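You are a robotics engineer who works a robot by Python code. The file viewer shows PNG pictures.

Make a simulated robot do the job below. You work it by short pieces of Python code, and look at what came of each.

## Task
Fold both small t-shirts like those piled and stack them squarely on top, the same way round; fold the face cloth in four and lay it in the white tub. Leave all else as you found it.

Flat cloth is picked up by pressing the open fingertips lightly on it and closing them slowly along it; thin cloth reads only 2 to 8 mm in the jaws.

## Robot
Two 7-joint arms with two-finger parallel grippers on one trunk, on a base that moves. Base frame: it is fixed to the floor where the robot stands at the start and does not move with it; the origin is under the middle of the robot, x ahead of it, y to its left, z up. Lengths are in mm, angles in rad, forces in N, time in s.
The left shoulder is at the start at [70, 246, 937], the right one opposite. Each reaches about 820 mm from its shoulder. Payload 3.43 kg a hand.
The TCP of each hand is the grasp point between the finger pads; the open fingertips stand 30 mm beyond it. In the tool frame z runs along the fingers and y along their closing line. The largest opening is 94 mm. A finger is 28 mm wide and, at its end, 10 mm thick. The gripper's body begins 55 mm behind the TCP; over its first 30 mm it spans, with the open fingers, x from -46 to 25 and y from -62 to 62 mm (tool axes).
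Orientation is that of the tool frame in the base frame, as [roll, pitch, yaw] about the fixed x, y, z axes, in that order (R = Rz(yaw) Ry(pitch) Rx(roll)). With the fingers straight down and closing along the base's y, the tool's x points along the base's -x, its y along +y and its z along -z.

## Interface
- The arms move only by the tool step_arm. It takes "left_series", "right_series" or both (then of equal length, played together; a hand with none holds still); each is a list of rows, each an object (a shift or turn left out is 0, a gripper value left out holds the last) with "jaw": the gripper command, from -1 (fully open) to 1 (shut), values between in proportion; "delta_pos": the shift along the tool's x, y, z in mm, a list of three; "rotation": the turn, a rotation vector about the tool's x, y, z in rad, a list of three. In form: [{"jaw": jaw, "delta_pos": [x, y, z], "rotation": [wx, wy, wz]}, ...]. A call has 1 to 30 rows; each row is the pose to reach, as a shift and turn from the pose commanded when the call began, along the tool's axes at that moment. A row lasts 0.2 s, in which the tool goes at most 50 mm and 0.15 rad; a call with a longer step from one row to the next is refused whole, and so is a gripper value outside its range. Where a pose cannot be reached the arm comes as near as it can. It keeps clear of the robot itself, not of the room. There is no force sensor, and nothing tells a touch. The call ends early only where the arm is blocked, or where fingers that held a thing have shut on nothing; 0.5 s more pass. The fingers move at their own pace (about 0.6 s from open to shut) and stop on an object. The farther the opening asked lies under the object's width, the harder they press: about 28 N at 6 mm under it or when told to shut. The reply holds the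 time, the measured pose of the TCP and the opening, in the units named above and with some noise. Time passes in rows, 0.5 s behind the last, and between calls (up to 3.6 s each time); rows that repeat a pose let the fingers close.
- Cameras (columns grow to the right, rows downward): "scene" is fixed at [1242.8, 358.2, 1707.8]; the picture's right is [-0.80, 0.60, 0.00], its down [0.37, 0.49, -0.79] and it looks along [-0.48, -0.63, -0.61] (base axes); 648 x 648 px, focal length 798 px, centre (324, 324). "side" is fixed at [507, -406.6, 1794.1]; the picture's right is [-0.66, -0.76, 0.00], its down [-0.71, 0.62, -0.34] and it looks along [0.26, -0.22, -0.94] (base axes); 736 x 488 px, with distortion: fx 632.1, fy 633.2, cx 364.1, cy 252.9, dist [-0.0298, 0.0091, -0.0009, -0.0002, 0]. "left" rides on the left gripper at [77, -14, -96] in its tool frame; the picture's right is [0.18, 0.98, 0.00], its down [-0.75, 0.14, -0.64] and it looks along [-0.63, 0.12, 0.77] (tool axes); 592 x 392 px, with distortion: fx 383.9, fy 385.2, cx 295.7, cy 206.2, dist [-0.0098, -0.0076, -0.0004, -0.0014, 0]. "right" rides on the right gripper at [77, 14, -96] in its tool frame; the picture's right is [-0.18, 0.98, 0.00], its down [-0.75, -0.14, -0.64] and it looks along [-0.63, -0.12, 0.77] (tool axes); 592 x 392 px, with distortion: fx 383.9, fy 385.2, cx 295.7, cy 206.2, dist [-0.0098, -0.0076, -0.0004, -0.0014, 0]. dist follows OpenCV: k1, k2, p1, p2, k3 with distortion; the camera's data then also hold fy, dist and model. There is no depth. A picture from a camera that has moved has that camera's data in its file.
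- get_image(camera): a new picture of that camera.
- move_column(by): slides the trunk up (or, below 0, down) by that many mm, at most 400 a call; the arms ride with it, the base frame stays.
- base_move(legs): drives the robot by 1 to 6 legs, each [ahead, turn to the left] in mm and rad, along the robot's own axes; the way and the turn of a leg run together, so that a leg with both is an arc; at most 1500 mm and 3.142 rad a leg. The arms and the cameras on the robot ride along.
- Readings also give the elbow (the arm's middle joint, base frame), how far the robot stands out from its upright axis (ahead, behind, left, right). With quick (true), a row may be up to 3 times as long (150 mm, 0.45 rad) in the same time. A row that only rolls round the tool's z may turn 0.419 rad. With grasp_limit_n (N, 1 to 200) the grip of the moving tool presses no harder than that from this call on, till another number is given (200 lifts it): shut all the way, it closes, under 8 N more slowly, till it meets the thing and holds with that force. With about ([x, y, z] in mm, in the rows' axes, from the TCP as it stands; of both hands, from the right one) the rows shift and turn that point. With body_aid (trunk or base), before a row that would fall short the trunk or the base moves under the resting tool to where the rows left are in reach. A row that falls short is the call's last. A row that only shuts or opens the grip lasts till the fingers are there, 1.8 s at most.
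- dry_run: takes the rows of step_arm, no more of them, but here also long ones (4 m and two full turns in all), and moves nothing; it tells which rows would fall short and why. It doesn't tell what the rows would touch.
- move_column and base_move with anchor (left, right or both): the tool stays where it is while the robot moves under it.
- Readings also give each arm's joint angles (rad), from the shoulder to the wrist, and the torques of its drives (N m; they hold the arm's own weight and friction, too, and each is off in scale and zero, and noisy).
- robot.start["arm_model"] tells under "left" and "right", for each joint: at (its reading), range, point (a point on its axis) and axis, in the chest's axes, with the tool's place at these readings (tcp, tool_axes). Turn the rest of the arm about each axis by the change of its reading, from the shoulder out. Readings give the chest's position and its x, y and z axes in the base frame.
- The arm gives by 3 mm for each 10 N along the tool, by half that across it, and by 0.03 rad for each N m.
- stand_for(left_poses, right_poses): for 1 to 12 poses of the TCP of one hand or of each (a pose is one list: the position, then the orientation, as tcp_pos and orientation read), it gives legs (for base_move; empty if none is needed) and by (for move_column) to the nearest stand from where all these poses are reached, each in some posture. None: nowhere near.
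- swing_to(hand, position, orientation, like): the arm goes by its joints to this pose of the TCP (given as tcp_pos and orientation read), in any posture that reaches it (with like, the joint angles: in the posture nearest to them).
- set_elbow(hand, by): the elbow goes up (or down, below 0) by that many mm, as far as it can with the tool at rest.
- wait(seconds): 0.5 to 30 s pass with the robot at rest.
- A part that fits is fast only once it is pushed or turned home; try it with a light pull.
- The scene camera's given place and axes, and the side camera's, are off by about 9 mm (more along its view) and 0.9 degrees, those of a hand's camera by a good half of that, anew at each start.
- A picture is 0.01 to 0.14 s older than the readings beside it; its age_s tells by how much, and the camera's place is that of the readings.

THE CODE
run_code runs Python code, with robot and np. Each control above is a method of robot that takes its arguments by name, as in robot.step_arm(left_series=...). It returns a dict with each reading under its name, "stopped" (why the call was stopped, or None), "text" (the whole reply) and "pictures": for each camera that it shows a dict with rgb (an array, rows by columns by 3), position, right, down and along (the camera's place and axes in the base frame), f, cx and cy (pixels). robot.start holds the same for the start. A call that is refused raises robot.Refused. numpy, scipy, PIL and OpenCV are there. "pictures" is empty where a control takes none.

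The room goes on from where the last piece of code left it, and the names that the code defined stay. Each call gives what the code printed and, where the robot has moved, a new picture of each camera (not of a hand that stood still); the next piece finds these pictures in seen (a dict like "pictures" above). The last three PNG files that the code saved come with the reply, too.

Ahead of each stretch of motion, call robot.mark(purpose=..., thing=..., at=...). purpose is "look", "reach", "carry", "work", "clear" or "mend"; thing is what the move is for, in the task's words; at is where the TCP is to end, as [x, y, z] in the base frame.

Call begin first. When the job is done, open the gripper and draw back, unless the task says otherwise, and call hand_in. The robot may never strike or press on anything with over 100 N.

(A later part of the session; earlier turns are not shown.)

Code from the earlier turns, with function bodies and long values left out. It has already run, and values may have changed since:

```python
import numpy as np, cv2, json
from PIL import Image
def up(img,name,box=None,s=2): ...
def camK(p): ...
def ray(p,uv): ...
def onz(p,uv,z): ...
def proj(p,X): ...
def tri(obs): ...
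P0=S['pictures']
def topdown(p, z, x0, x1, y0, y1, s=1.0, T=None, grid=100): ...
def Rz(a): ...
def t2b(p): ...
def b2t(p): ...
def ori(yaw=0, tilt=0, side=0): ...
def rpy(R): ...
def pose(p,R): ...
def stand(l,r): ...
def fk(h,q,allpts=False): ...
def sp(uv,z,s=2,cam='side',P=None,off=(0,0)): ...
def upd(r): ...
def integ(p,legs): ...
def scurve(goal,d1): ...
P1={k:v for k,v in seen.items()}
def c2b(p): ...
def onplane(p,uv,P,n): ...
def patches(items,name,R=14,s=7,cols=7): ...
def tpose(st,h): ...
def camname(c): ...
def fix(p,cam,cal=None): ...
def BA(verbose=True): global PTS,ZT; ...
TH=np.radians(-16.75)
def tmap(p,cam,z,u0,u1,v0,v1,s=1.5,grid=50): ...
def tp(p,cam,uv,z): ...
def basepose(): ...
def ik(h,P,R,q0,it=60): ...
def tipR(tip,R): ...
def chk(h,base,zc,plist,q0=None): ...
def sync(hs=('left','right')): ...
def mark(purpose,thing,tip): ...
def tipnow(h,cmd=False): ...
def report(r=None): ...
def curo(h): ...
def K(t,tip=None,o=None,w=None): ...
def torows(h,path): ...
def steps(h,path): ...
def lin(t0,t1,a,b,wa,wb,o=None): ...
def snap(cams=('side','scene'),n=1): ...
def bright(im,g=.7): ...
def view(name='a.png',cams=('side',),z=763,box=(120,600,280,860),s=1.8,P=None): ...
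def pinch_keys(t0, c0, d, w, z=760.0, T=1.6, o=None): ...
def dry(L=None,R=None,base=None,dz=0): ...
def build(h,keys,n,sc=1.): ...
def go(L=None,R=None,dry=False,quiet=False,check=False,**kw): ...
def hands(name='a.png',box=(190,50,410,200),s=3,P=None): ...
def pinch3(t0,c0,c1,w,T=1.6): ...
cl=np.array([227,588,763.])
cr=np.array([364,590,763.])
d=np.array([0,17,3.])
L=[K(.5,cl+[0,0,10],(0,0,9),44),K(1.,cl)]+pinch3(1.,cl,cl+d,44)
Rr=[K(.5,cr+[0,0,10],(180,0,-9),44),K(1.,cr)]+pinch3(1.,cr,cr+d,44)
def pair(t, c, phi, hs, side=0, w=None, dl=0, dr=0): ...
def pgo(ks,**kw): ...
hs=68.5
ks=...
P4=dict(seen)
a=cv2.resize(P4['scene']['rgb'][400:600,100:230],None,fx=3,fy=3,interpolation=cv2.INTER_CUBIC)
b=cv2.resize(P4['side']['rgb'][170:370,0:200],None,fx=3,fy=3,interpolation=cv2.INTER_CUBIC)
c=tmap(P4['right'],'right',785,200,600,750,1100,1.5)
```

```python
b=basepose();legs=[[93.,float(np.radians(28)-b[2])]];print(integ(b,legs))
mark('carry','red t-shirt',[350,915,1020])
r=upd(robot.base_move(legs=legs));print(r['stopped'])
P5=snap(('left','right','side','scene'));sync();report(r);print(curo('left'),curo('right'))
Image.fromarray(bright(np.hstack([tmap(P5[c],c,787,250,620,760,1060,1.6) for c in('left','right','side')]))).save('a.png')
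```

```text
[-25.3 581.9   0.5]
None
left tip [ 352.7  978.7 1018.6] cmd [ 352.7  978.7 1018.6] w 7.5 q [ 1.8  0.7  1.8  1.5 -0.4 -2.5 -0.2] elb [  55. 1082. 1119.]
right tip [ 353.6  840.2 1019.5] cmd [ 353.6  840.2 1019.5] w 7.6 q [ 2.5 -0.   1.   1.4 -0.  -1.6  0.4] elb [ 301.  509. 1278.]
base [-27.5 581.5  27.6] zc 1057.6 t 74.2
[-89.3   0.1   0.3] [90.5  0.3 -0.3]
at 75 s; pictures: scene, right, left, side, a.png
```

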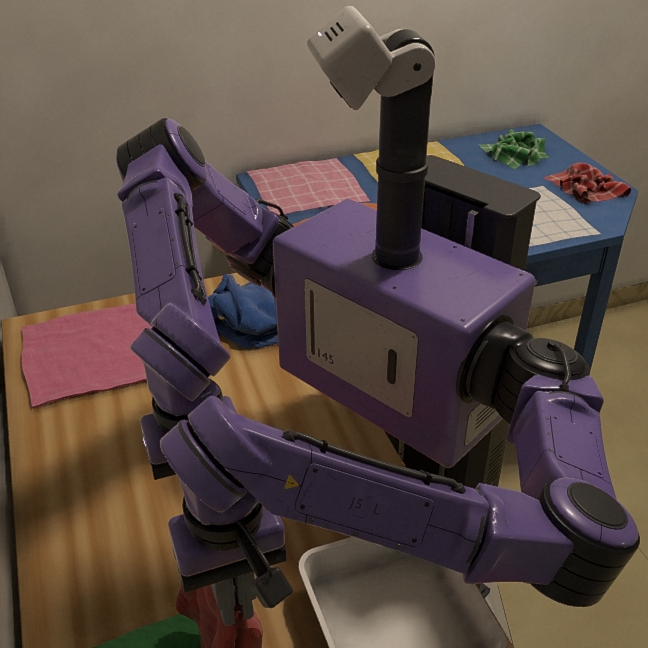

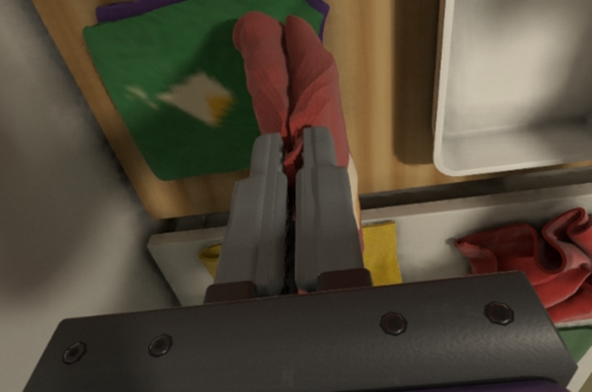

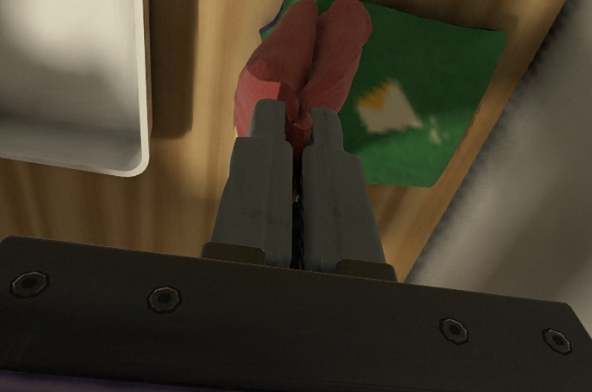

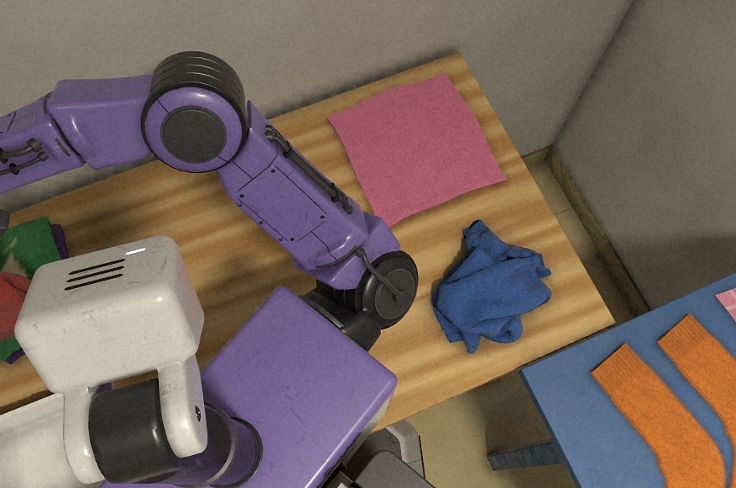

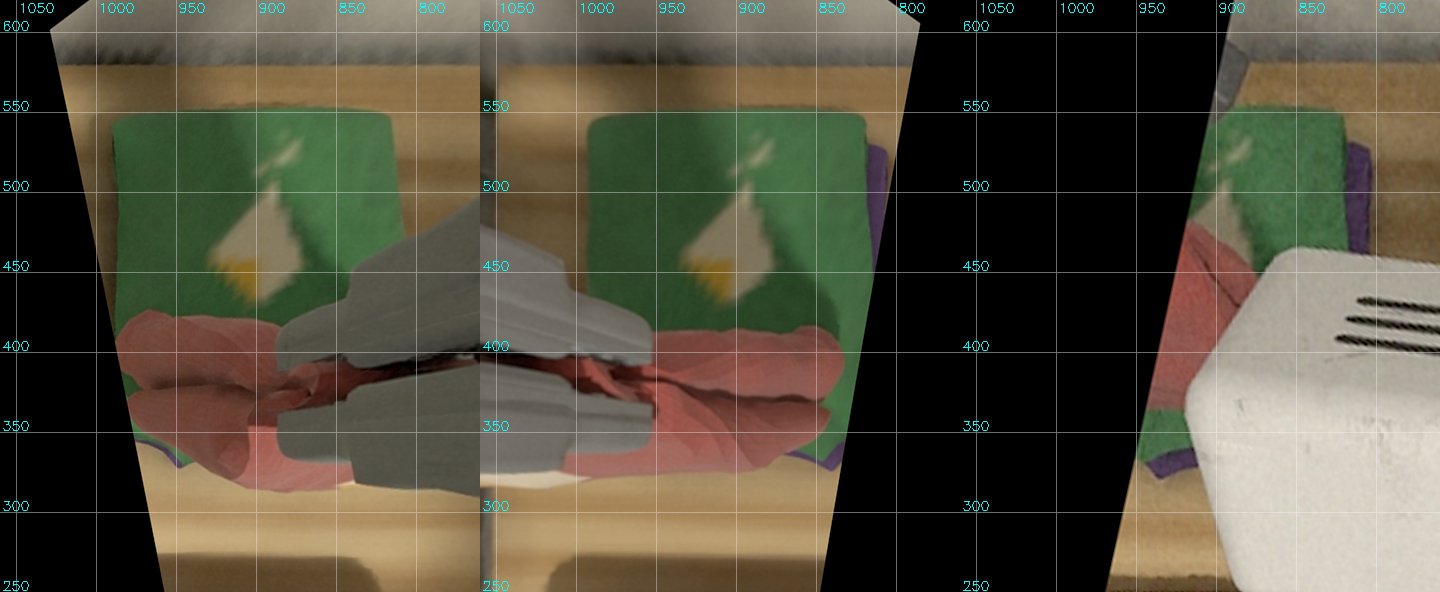

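```python
report()
hs=69.
ks=[pair(.9,[290,903,990],-89,hs,0),pair(1.5,[305,901,955],-89,hs,0),pair(2.2,[365,901,910],-89,hs,0),pair(3.,[435,902,862],-89,hs,0),pair(3.8,[492,903,824],-89,hs,2),pair(4.4,[514,903,809],-89,hs,4)]
mark('carry','red t-shirt',[514,903,809])
r=pgo(ks,check=True)
if r:
    P6=snap(('left','right','side'))
    Image.fromarray(bright(np.hstack([tmap(P6[c],c,800,250,620,760,1060,1.6) for c in('left','right','side')]))).save('a.png')
```

```text
left tip [ 352.7  978.7 1018.6] cmd [ 352.7  978.7 1018.6] w 7.5 q [ 1.8  0.7  1.8  1.5 -0.4 -2.5 -0.2] elb [  55. 1082. 1119.]
right tip [ 353.6  840.2 1019.5] cmd [ 353.6  840.2 1019.5] w 7.6 q [ 2.5 -0.   1.   1.4 -0.  -1.6  0.4] elb [ 301.  509. 1278.]
base [-27.5 581.5  27.6] zc 1057.6 t 74.2
left tip [511.6 971.7 809.8] cmd [512.8 972.  809. ] w 7.7 q [ 1.4  0.2  1.9  0.8 -1.3 -1.9 -0.8] elb [ 160.  987. 1010.]
right tip [513.9 833.7 809.6] cmd [515.2 834.  809. ] w 7.8 q [ 2.  -0.   0.7  1.1 -0.4 -1.3  0. ] elb [ 373.  550. 1158.]
base [-28.3 580.8  27.7] zc 1057.7 t 79.8
at 81 s; pictures: scene, right, left, side, a.png
```

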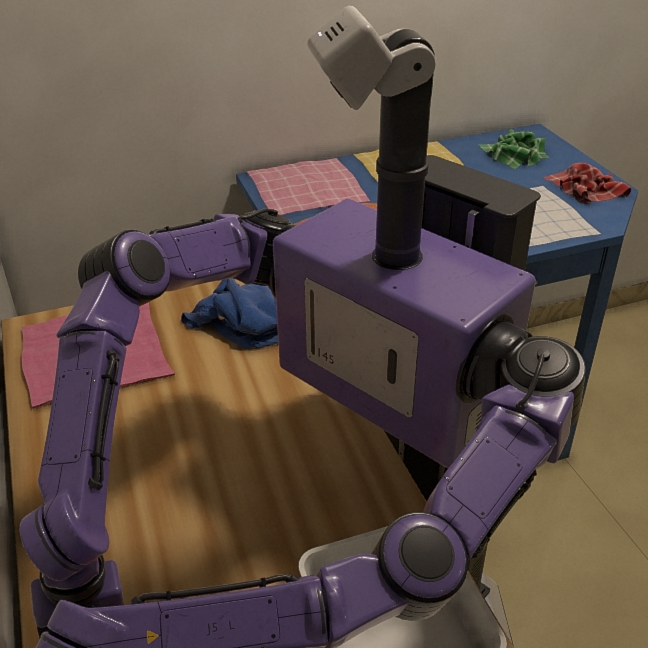

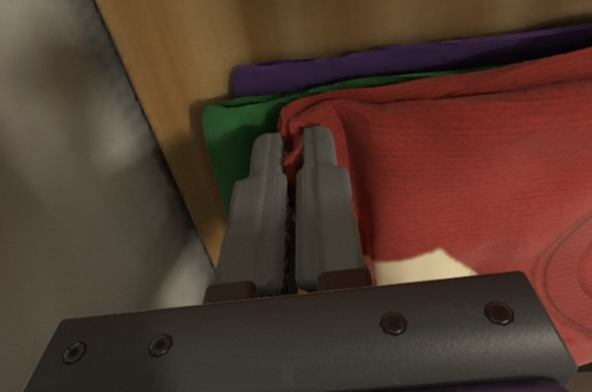

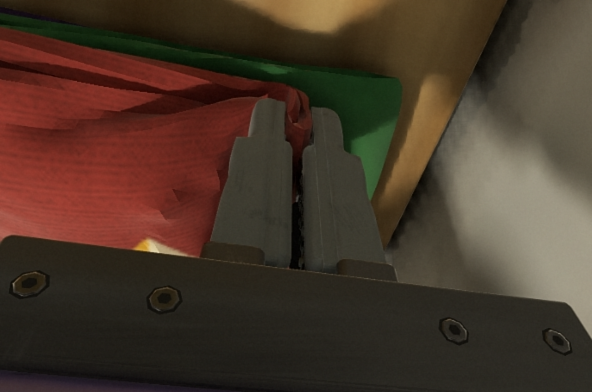

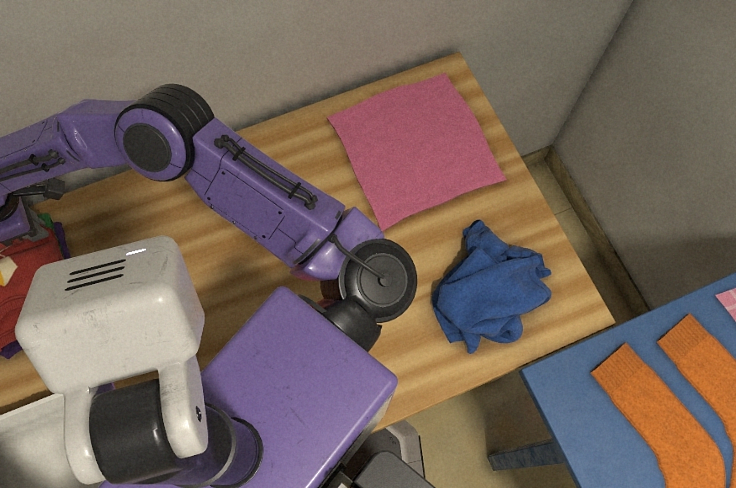

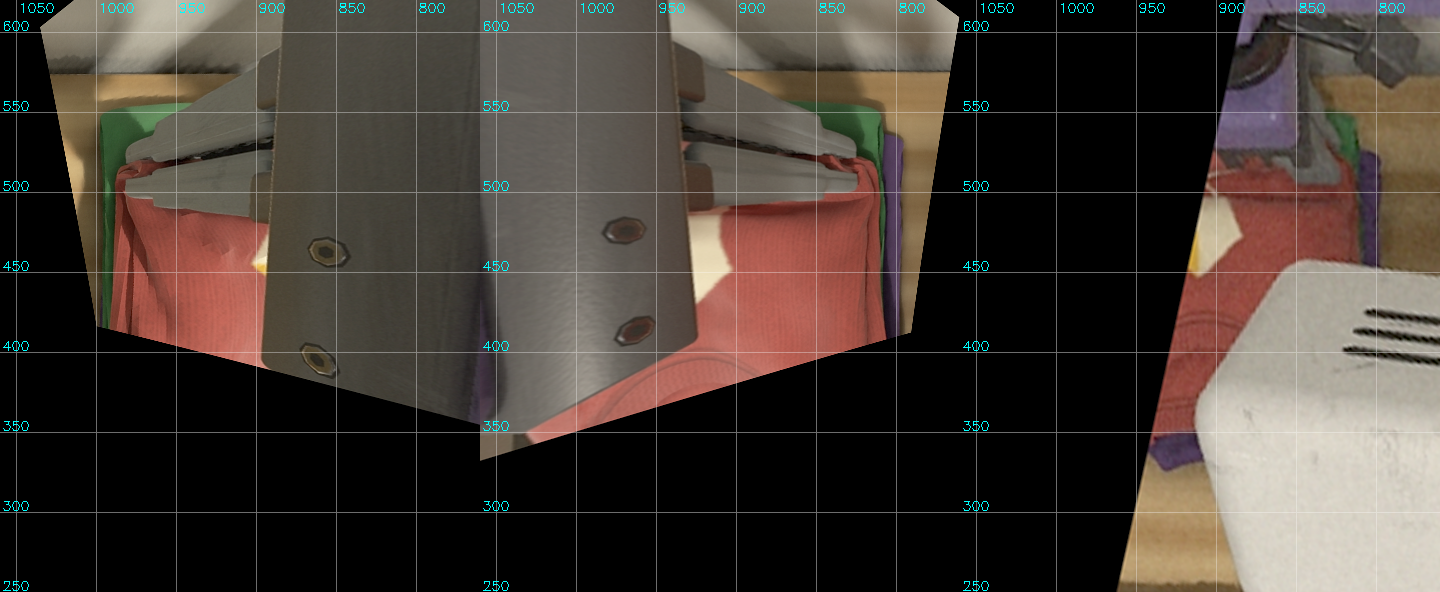

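```python
ks=[pair(.4,[516,903,809],-89,hs,5,22),pair(1.4,[552,903,808],-89,hs,16,22),pair(2.0,[548,903,850],-89,hs+4,16,40),pair(3.4,[400,895,985],-89,hs+25,5,70)]
mark('clear','red t-shirt',[400,990,985])
r=pgo(ks,check=True)
if r:
    P6=snap(('left','right','side'))
    Image.fromarray(bright(np.hstack([tmap(P6[c],c,800,250,620,760,1060,1.6) for c in('left','right','side')]))).save('a.png')
```

```text
left tip [398.3 988.5 985.2] cmd [398.4 989.  985. ] w 69.8 q [ 1.7  0.6  1.9  1.5 -0.7 -2.3 -0.3] elb [  76. 1075. 1090.]
right tip [401.2 800.8 985.6] cmd [401.6 801.  985. ] w 69.8 q [ 2.5  0.1  0.8  1.5 -0.2 -1.5  0.2] elb [ 308.  482. 1285.]
base [-27.4 580.9  27.7] zc 1057.4 t 85.9
at 86 s; pictures: scene, right, left, side, a.png
```

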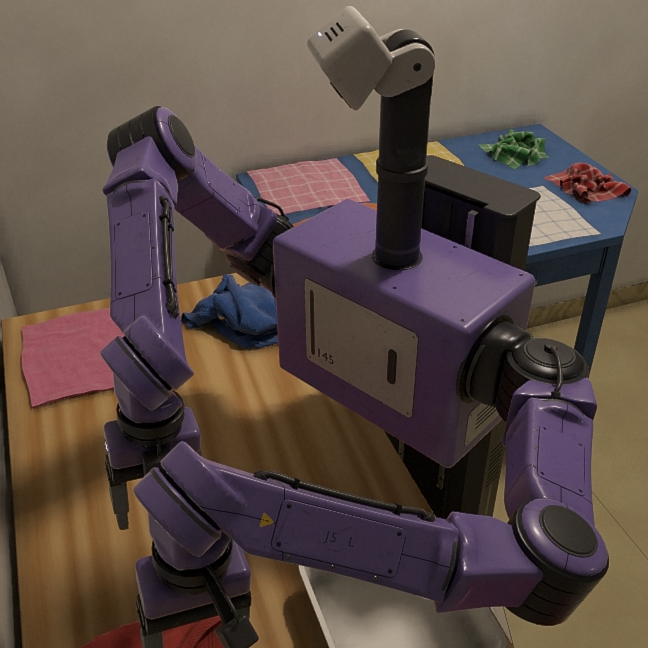

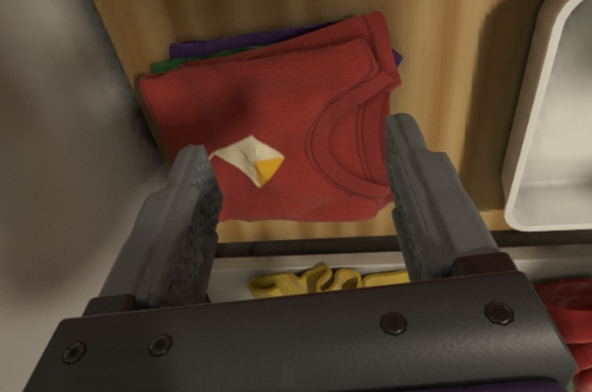

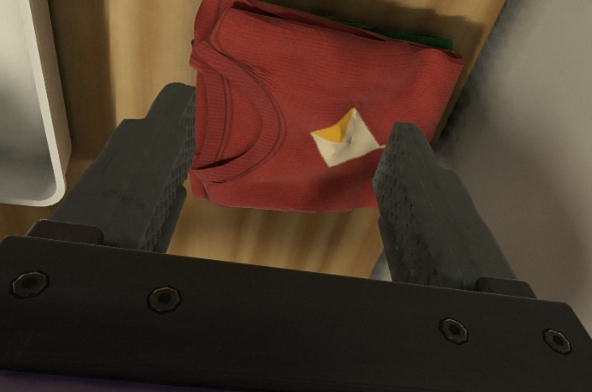

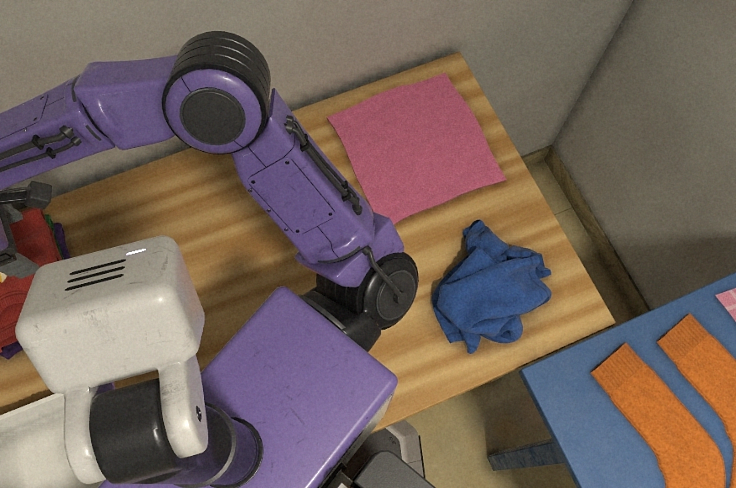

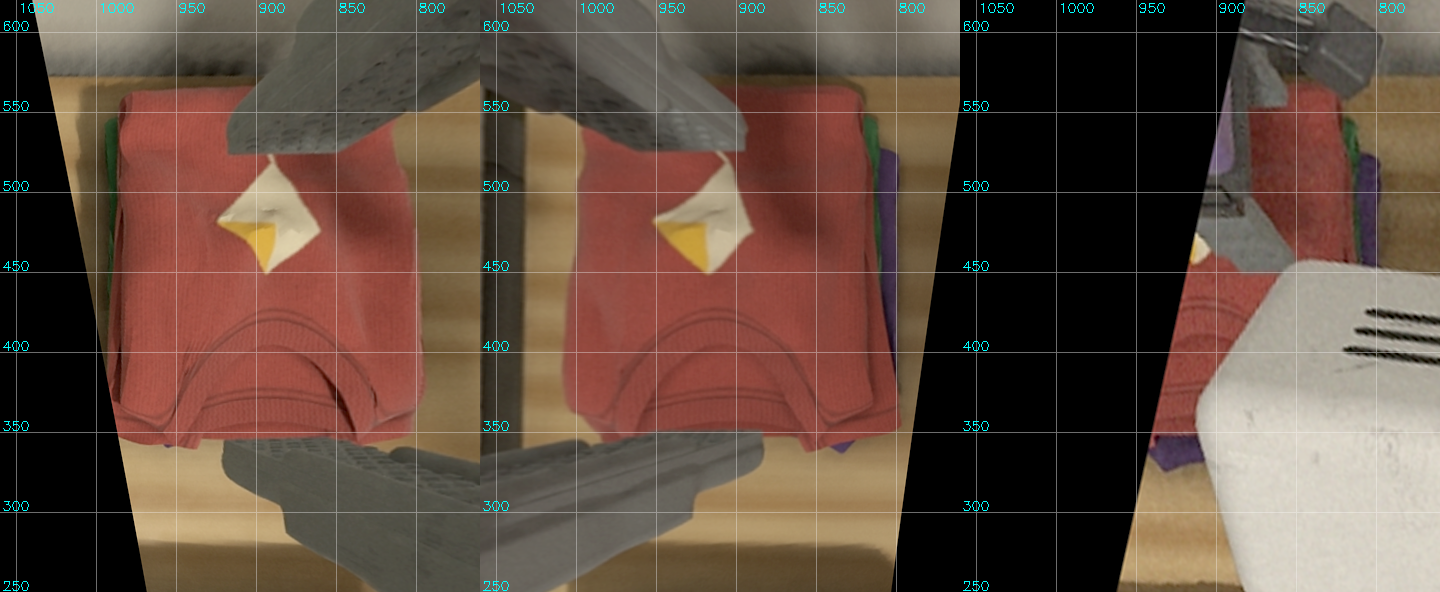

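```python
P6=dict(seen)
def tri2(P,**uvs):
    X,e=tri([(fix(P[c],c),uv) for c,uv in uvs.items()]);return b2t(X),e
print('print tip',tri2(P6,left=(355,108),right=(260,187)),tri2(P6,left=(329,168),right=(251,136)),tri2(P6,left=(310,133),right=(284,157)))
for z in(795,805,815):
    print(z,'far R',tp(P6['right'],'right',(140,80),z),'far L',tp(P6['left'],'left',(462,56),z),'collar R',tp(P6['right'],'right',(401,82),z),'collar L',tp(P6['left'],'left',(190,54),z),'hem R',tp(P6['right'],'right',(381,13),z))
print('green',tp(P6['right'],'right',(151,66),785),tp(P6['left'],'left',(452,39),785),' before',tp(P5['right'],'right',(84,29),785),tp(P5['left'],'left',(506,33),785))
print('purple',tp(P6['right'],'right',(170,45),770),tp(P5['right'],'right',(97,7),770))
# averaged side picture of the blue shirt
Pb=snap(('side',),6)
a=bright(tmap(Pb['side'],'side',790,0,300,30,330,2.6,grid=50),.6)
b=bright(cv2.resize(P0['scene']['rgb'][262:362,175:305],None,fx=6,fy=6,interpolation=cv2.INTER_CUBIC),.5)
b=np.vstack([b,np.zeros((a.shape[0]-b.shape[0],b.shape[1],3),np.uint8)])
Image.fromarray(np.hstack([a,b])).save('a.png')
c=[bright(cv2.resize(x,None,fx=3,fy=3,interpolation=cv2.INTER_CUBIC),.6) for x in(P0['right']['rgb'][180:320,0:130],P1['right']['rgb'][40:180+70,395:592][:140+70][30:170],P1['left']['rgb'][0:140,0:150])]
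Image.fromarray(np.hstack(c)).save('b.png')
```

```text
print tip (array([474.1, 934.5, 823.8]), [0.7, 0.7]) (array([467.8, 875.9, 827.1]), [0.0, 0.0]) (array([444.2, 904.4, 820.7]), [0.0, 0.0])
795 far R [564.9 826.5 795. ] far L [561.6 983.  795. ] collar R [336.9 856.8 795. ] collar L [339.7 944.3 795. ] hem R [352.4 800.2 795. ]
805 far R [559.1 823.  805. ] far L [555.7 985.4 805. ] collar R [338.1 852.4 805. ] collar L [340.8 947.9 805. ] hem R [353.1 797.6 805. ]
815 far R [553.2 819.5 815. ] far L [549.7 987.8 815. ] collar R [339.4 848.  815. ] collar L [341.9 951.5 815. ] hem R [353.9 794.9 815. ]
green [554.9 818.9 785. ] [551.9 992.1 785. ]  before [546.5 821.3 785. ] [544.7 988.7 785. ]
purple [537.4 807.7 770. ] [533.4 808.6 770. ]
at 86 s; pictures: a.png, b.png
```

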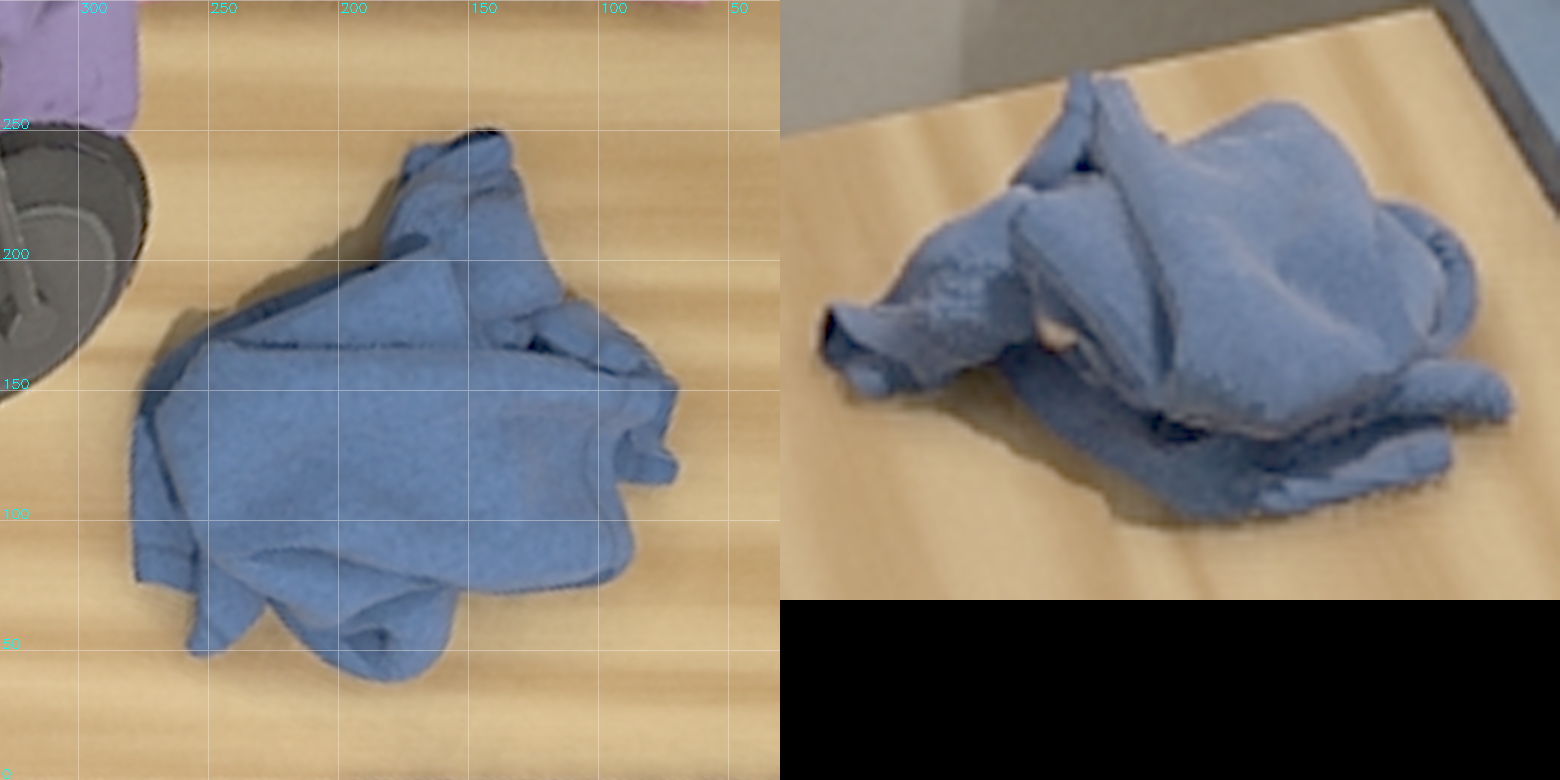

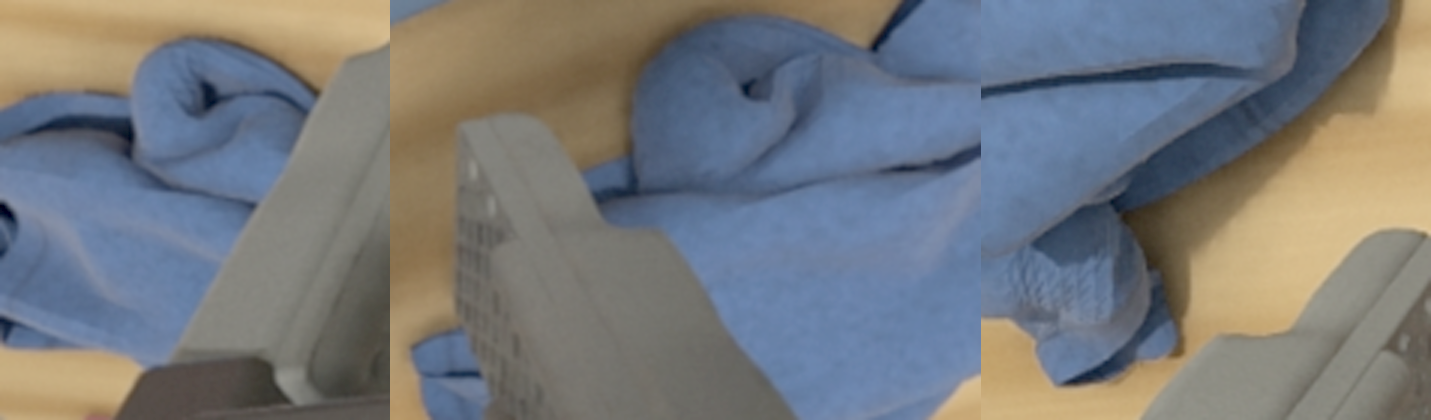

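```python
b=basepose();legs=[[-230.,float(np.radians(-8)-b[2])]];print(integ(b,legs))
mark('reach','blue t-shirt',[130,110,930])
r=upd(robot.base_move(legs=legs));print(r['stopped'])
ps=robot.get_image(camera='left');upd(ps);P7=ps['pictures'];sync();report();print(curo('left'),curo('right'))
Rr=[K(1.4,[190,300,975]),K(3.0,[135,110,935],(0,0,0),60)]
r=go(None,Rr,check=True)
```

```text
[-250.4  542.3   -0.1]
None
left tip [333.5 629.9 984.8] cmd [333.5 629.9 984.8] w 69.8 q [ 1.7  0.6  1.8  1.4 -0.7 -2.3 -0.3] elb [ 118.  885. 1091.]
right tip [227.6 474.6 984.5] cmd [227.6 474.6 984.5] w 69.8 q [ 2.5  0.1  0.8  1.5 -0.2 -1.5  0.2] elb [ -32.  267. 1285.]
base [-249.3  541.5   -7.5] zc 1057.4 t 88.1
[-124.3    0.1    4.8] [56.1 -0.  -4.9]
left tip [332.6 628.7 985.9] cmd [333.5 629.9 984.8] w 69.8 q [ 1.7  0.6  1.9  1.4 -0.7 -2.3 -0.3] elb [ 119.  885. 1091.]
right tip [133.7 109.  935.7] cmd [135. 110. 935.] w 60.8 q [ 3.   1.1  0.2  1.9 -0.6 -1.7  0.8] elb [-192.   32. 1196.]
base [-250.4  540.4   -7.5] zc 1057.7 t 91.6
at 92 s; pictures: scene, right, left, side
```

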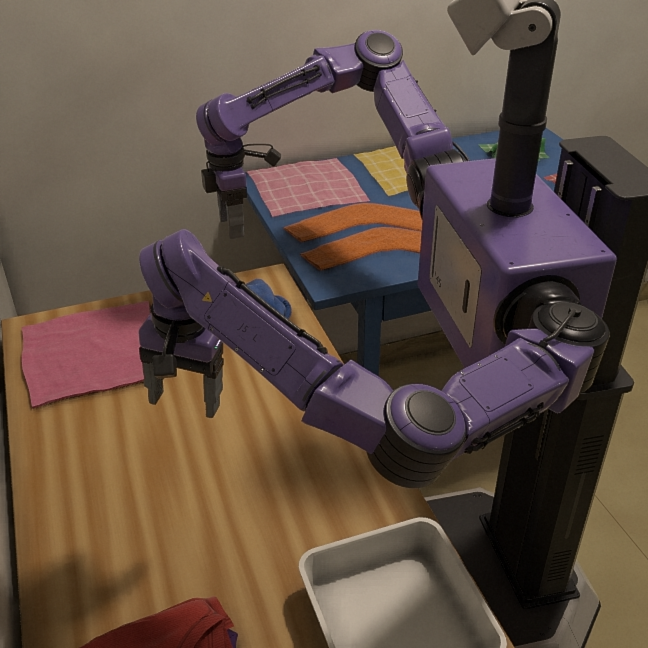

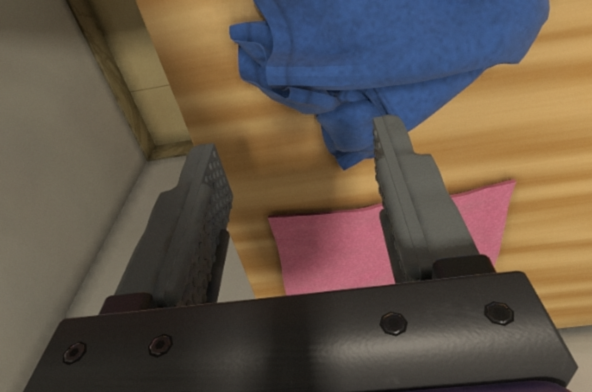

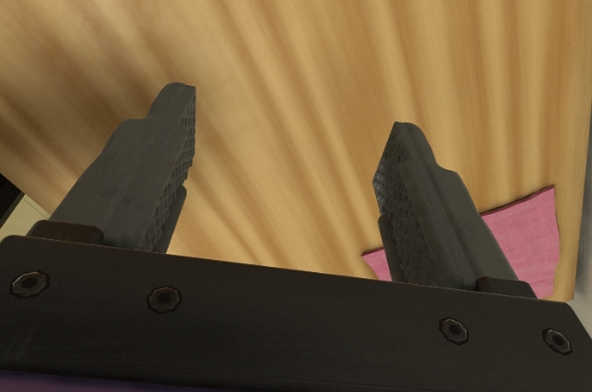

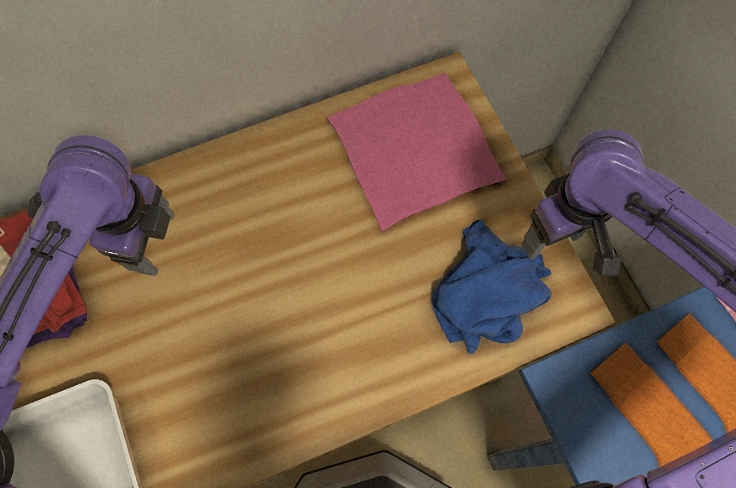

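```python
P8=snap(('right','side'),5)
def zoom(p,box,s,g=.6,ticks=20):
    im=bright(cv2.resize(p['rgb'][box[1]:box[3],box[0]:box[2]],None,fx=s,fy=s,interpolation=cv2.INTER_CUBIC),g)
    im=np.ascontiguousarray(im)
    for x in range(-(-box[0]//ticks)*ticks,box[2],ticks):
        c=int((x-box[0]+.5)*s);cv2.line(im,(c,0),(c,6),(255,255,0),1);cv2.putText(im,str(x),(c-10,18),0,.38,(255,255,0),1)
    for y in range(-(-box[1]//ticks)*ticks,box[3],ticks):
        c=int((y-box[1]+.5)*s);cv2.line(im,(0,c),(6,c),(255,255,0),1);cv2.putText(im,str(y),(8,c+4),0,.38,(255,255,0),1)
    return im
def clahe(im,cl=3.):
    l=cv2.cvtColor(im,cv2.COLOR_RGB2LAB);l[...,0]=cv2.createCLAHE(cl,(4,4)).apply(l[...,0]);return cv2.cvtColor(l,cv2.COLOR_LAB2RGB)
def hcat(*ims):
    H=max(i.shape[0] for i in ims);return np.hstack([np.vstack([i,np.zeros((H-i.shape[0],i.shape[1],3),np.uint8)]) for i in ims])
def save(im,name='a.png'): Image.fromarray(im).save(name)
save(clahe(zoom(P8['right'],(215,0,560,180),4)),'a.png')
save(clahe(hcat(zoom(P8['side'],(425,212,560,360),5),zoom(P0['scene'],(175,262,305,362),5))),'b.png')
```

```text
at 92 s; pictures: a.png, b.png
```

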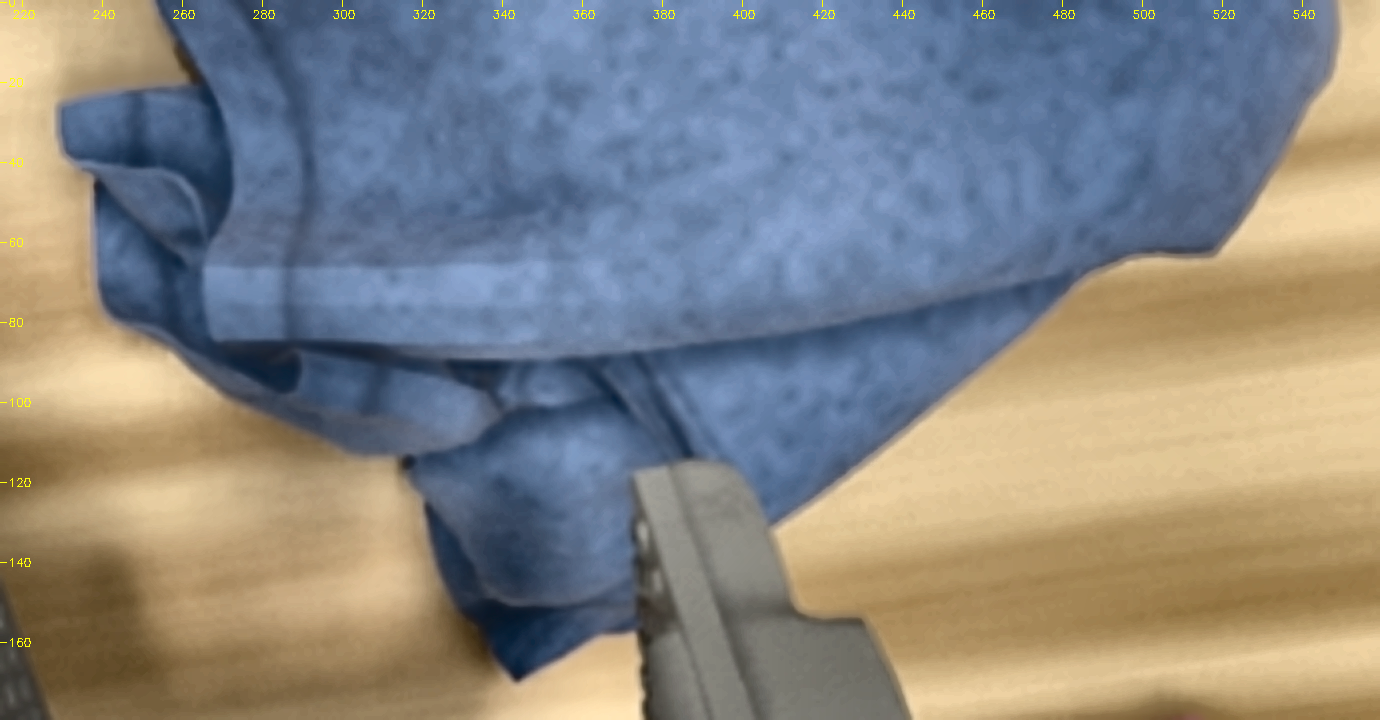

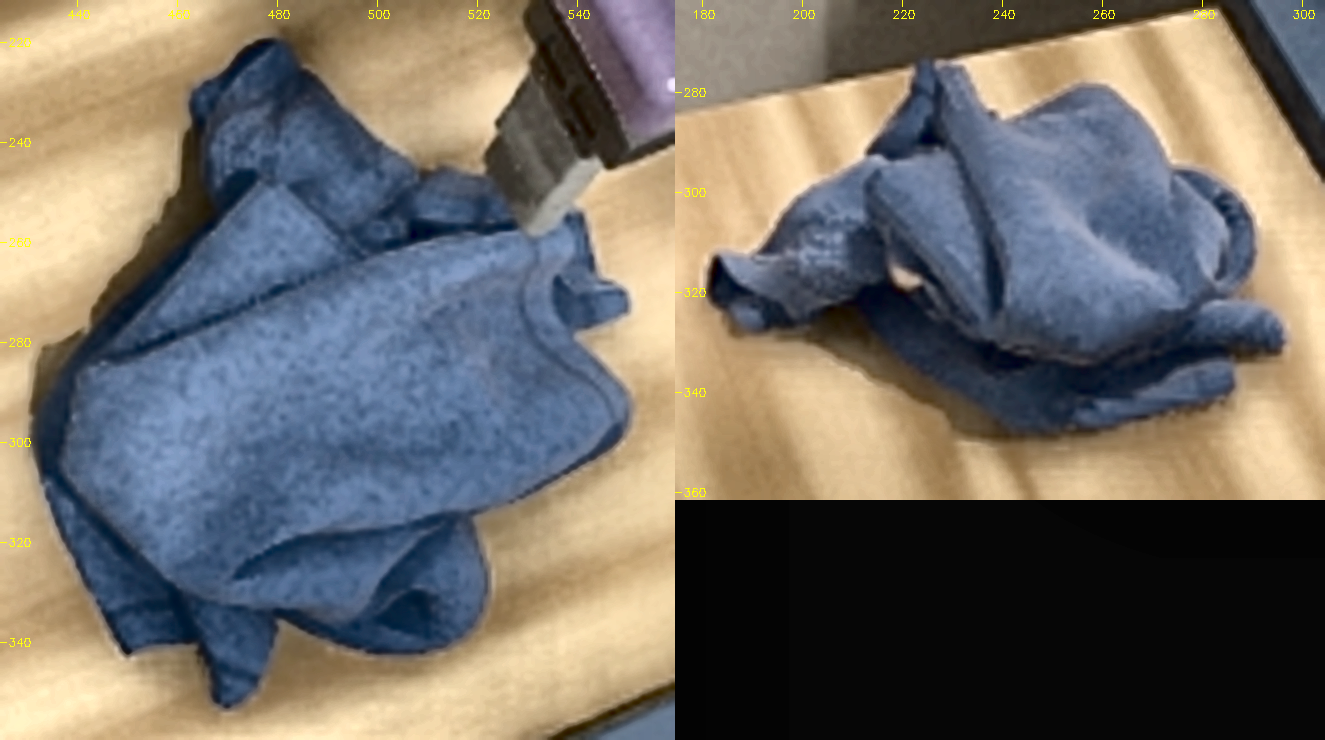

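```python
sync()
print('A',tri2({'side':P8['side'],'scene':P0['scene']},side=(478,220),scene=(182,315)),tri2({'side':P8['side'],'scene':P0['scene']},side=(463,232),scene=(191,327)))
print('B',tri2({'side':P8['side'],'scene':P0['scene']},side=(450,342),scene=(285,338)),tri2({'side':P8['side'],'scene':P0['scene']},side=(470,352),scene=(296,329)))
L=[K(1.4,[230,520,960]),K(3.,[110,360,900]),K(4.,[62,278,860],(-25,0,0),80)]
Rr=[K(1.6,[200,125,905]),K(3.,[228,148,860],(0,0,0),70)]
mark('reach','blue t-shirt',[70,262,765])
r=go(L,Rr,check=True)
```

```text
A (array([254.6, 133.3, 772.5]), [0.0, 0.0]) (array([245.9, 165.5, 763.7]), [1.5, 1.5])
B (array([ 81.8, 271.2, 767.3]), [1.7, 1.7]) (array([ 53.1, 248.5, 765.6]), [0.5, 0.5])
left tip [ 61.6 277.9 859.7] cmd [ 62. 278. 860.] w 78.8 q [ 1.9 -0.4  1.4  1.3 -0.7 -1.6  1.8] elb [  76.  609. 1136.]
right tip [228.  147.3 859. ] cmd [228. 148. 860.] w 69.8 q [ 2.4  0.8  0.5  1.7 -0.6 -1.4  0.7] elb [ -76.   74. 1200.]
base [-250.2  540.3   -7.5] zc 1056.8 t 96.1
at 96 s; pictures: scene, right, left, side
```

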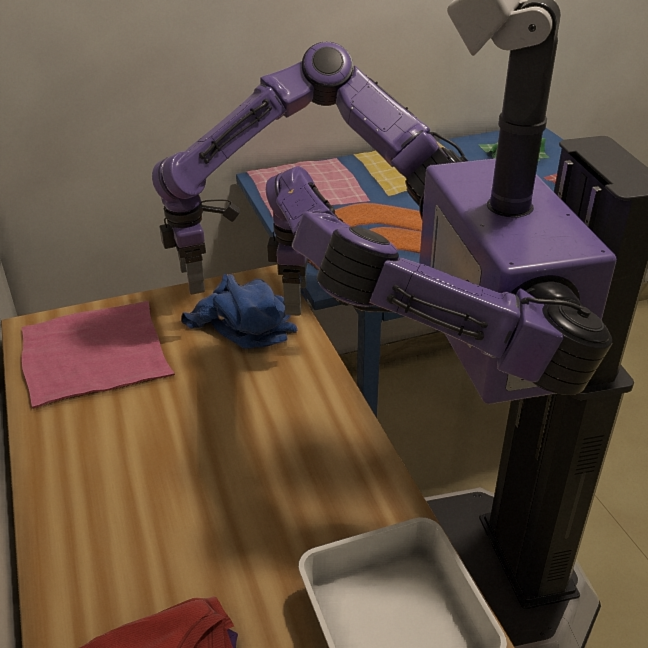

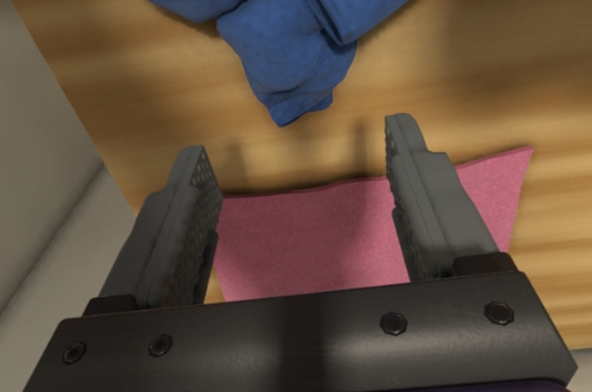

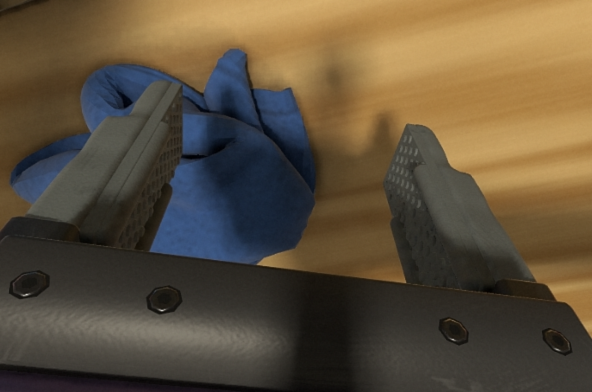

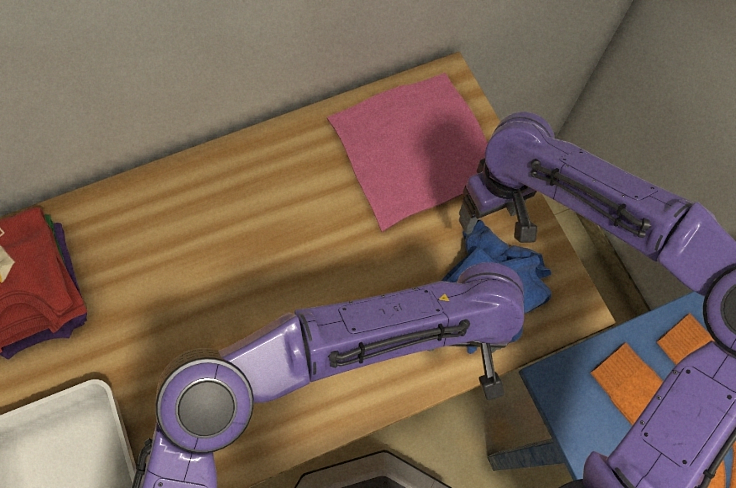

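```python
P9=snap(('right','left'),6)
save(clahe(hcat(zoom(P9['right'],(200,0,380,140),4,.5),zoom(P9['left'],(160,35,340,215),4,.5))),'a.png')
```

```text
at 96 s; pictures: a.png
```

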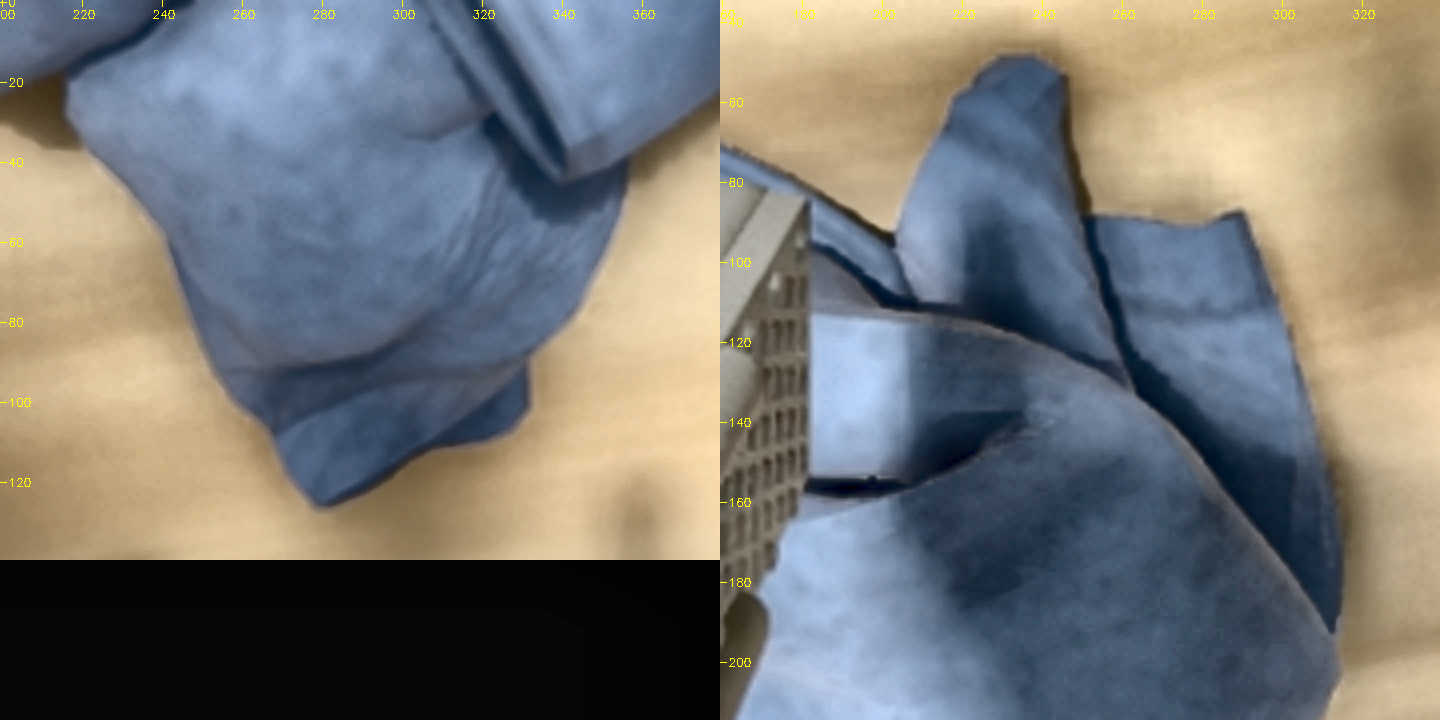

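```python
save(bright(hcat(tmap(P9['left'],'left',770,20,160,180,320,4,grid=20),tmap(P9['right'],'right',772,150,290,80,220,4,grid=20)),.55))
```

```text
at 96 s; pictures: a.png
```

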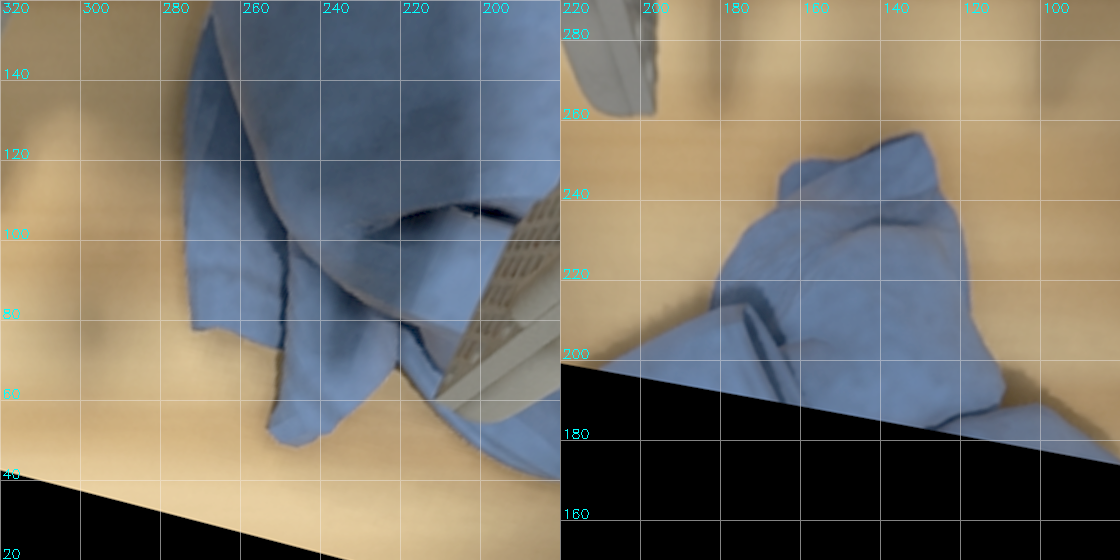

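```python
sync()
L=[K(.8,[56,247,800],(-25,0,0),36),K(1.6,[56,245,760.5],None,36),K(2.8,[56,245,760.5],None,0)]
Rr=[K(.8,[239,146,800],(0,0,0),58),K(1.6,[239,146,760.5],None,58),K(2.8,[239,146,760.5],None,0)]
r=go(L,Rr,check=True)
```

```text
left hand would fall short: row 2, 3, 4, 5, 6, 7, 8, 9, 10, 11, 12, 13, 14 (row 2: joint 2 at its end (1 is at the shoulder); short by 10.0 mm and 0.0 rad; no clear posture reaches the last pose from here; it does with the tool turned by [-0.192, 0.175, 0.0] rad about the base axes; with body_aid the robot looks for a place from which the rows are in reach)
at 96 s; pictures: scene, side
```

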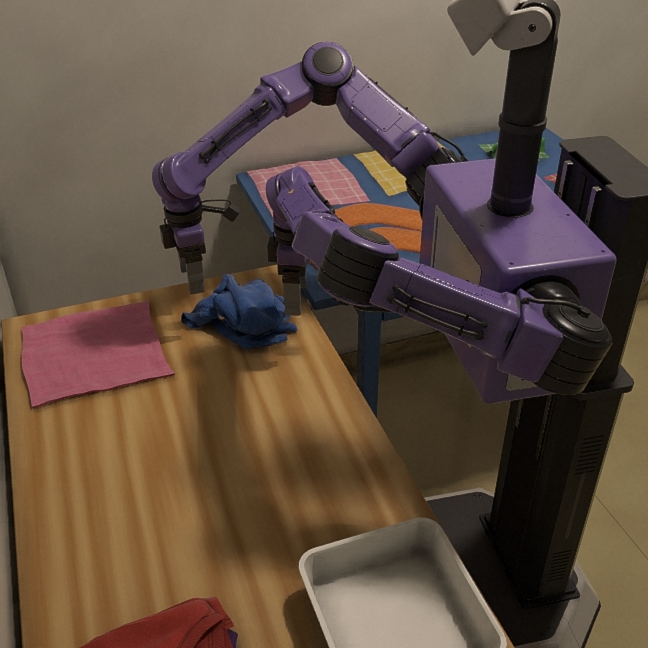

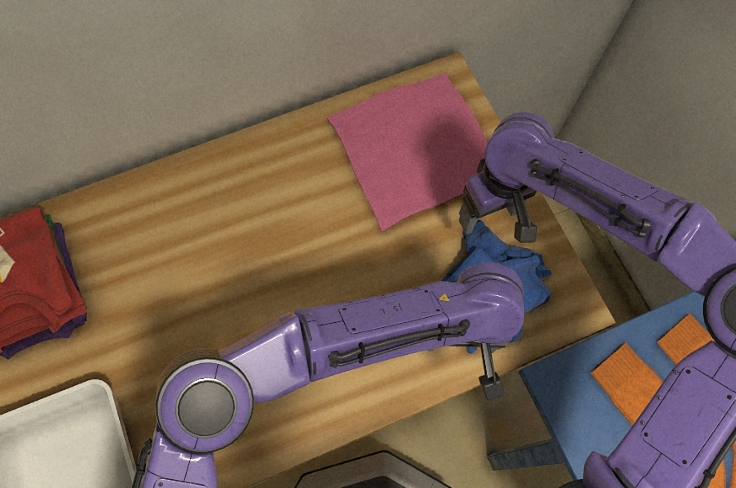

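```python
def resync():
    upd(robot.get_image(camera='side'));sync()
r=upd(robot.base_move(legs=[[0.,float(np.radians(-7))]]));print(r['stopped']);resync();report()
L=[K(.8,[56,246,825],(-25,0,0),36),K(1.8,[56,245,760.5],None,36),K(3.,[56,245,760.5],None,0)]
Rr=[K(.9,[241,143,815],(0,0,0),58),K(1.8,[239,146,760.5],None,58),K(3.,[239,146,760.5],None,0)]
r=go(L,Rr,check=True)
```

```text
None
left tip [ 27.8 242.2 859.8] cmd [ 27.8 242.2 859.8] w 78.8 q [ 1.9 -0.4  1.4  1.3 -0.7 -1.6  1.8] elb [  83.  569. 1136.]
right tip [176.5  92.2 858.6] cmd [176.5  92.2 858.6] w 69.8 q [ 2.4  0.8  0.5  1.7 -0.6 -1.4  0.7] elb [-134.   57. 1201.]
base [-250.1  540.6  -14.5] zc 1056.8 t 97.7
left tip [ 55.9 244.8 761.8] cmd [ 56.  245.  760.5] w 2.9 q [ 1.7 -0.4  1.2  1.2 -0.9 -1.5  1.8] elb [  90.  563. 1081.]
right tip [238.4 146.  761.2] cmd [239.  146.  760.5] w 6.5 q [ 2.   0.5  0.6  1.4 -0.7 -1.2  0.6] elb [ -46.   94. 1150.]
base [-250.9  540.7  -14.5] zc 1055.6 t 102.7
at 103 s; pictures: scene, right, left, side
```

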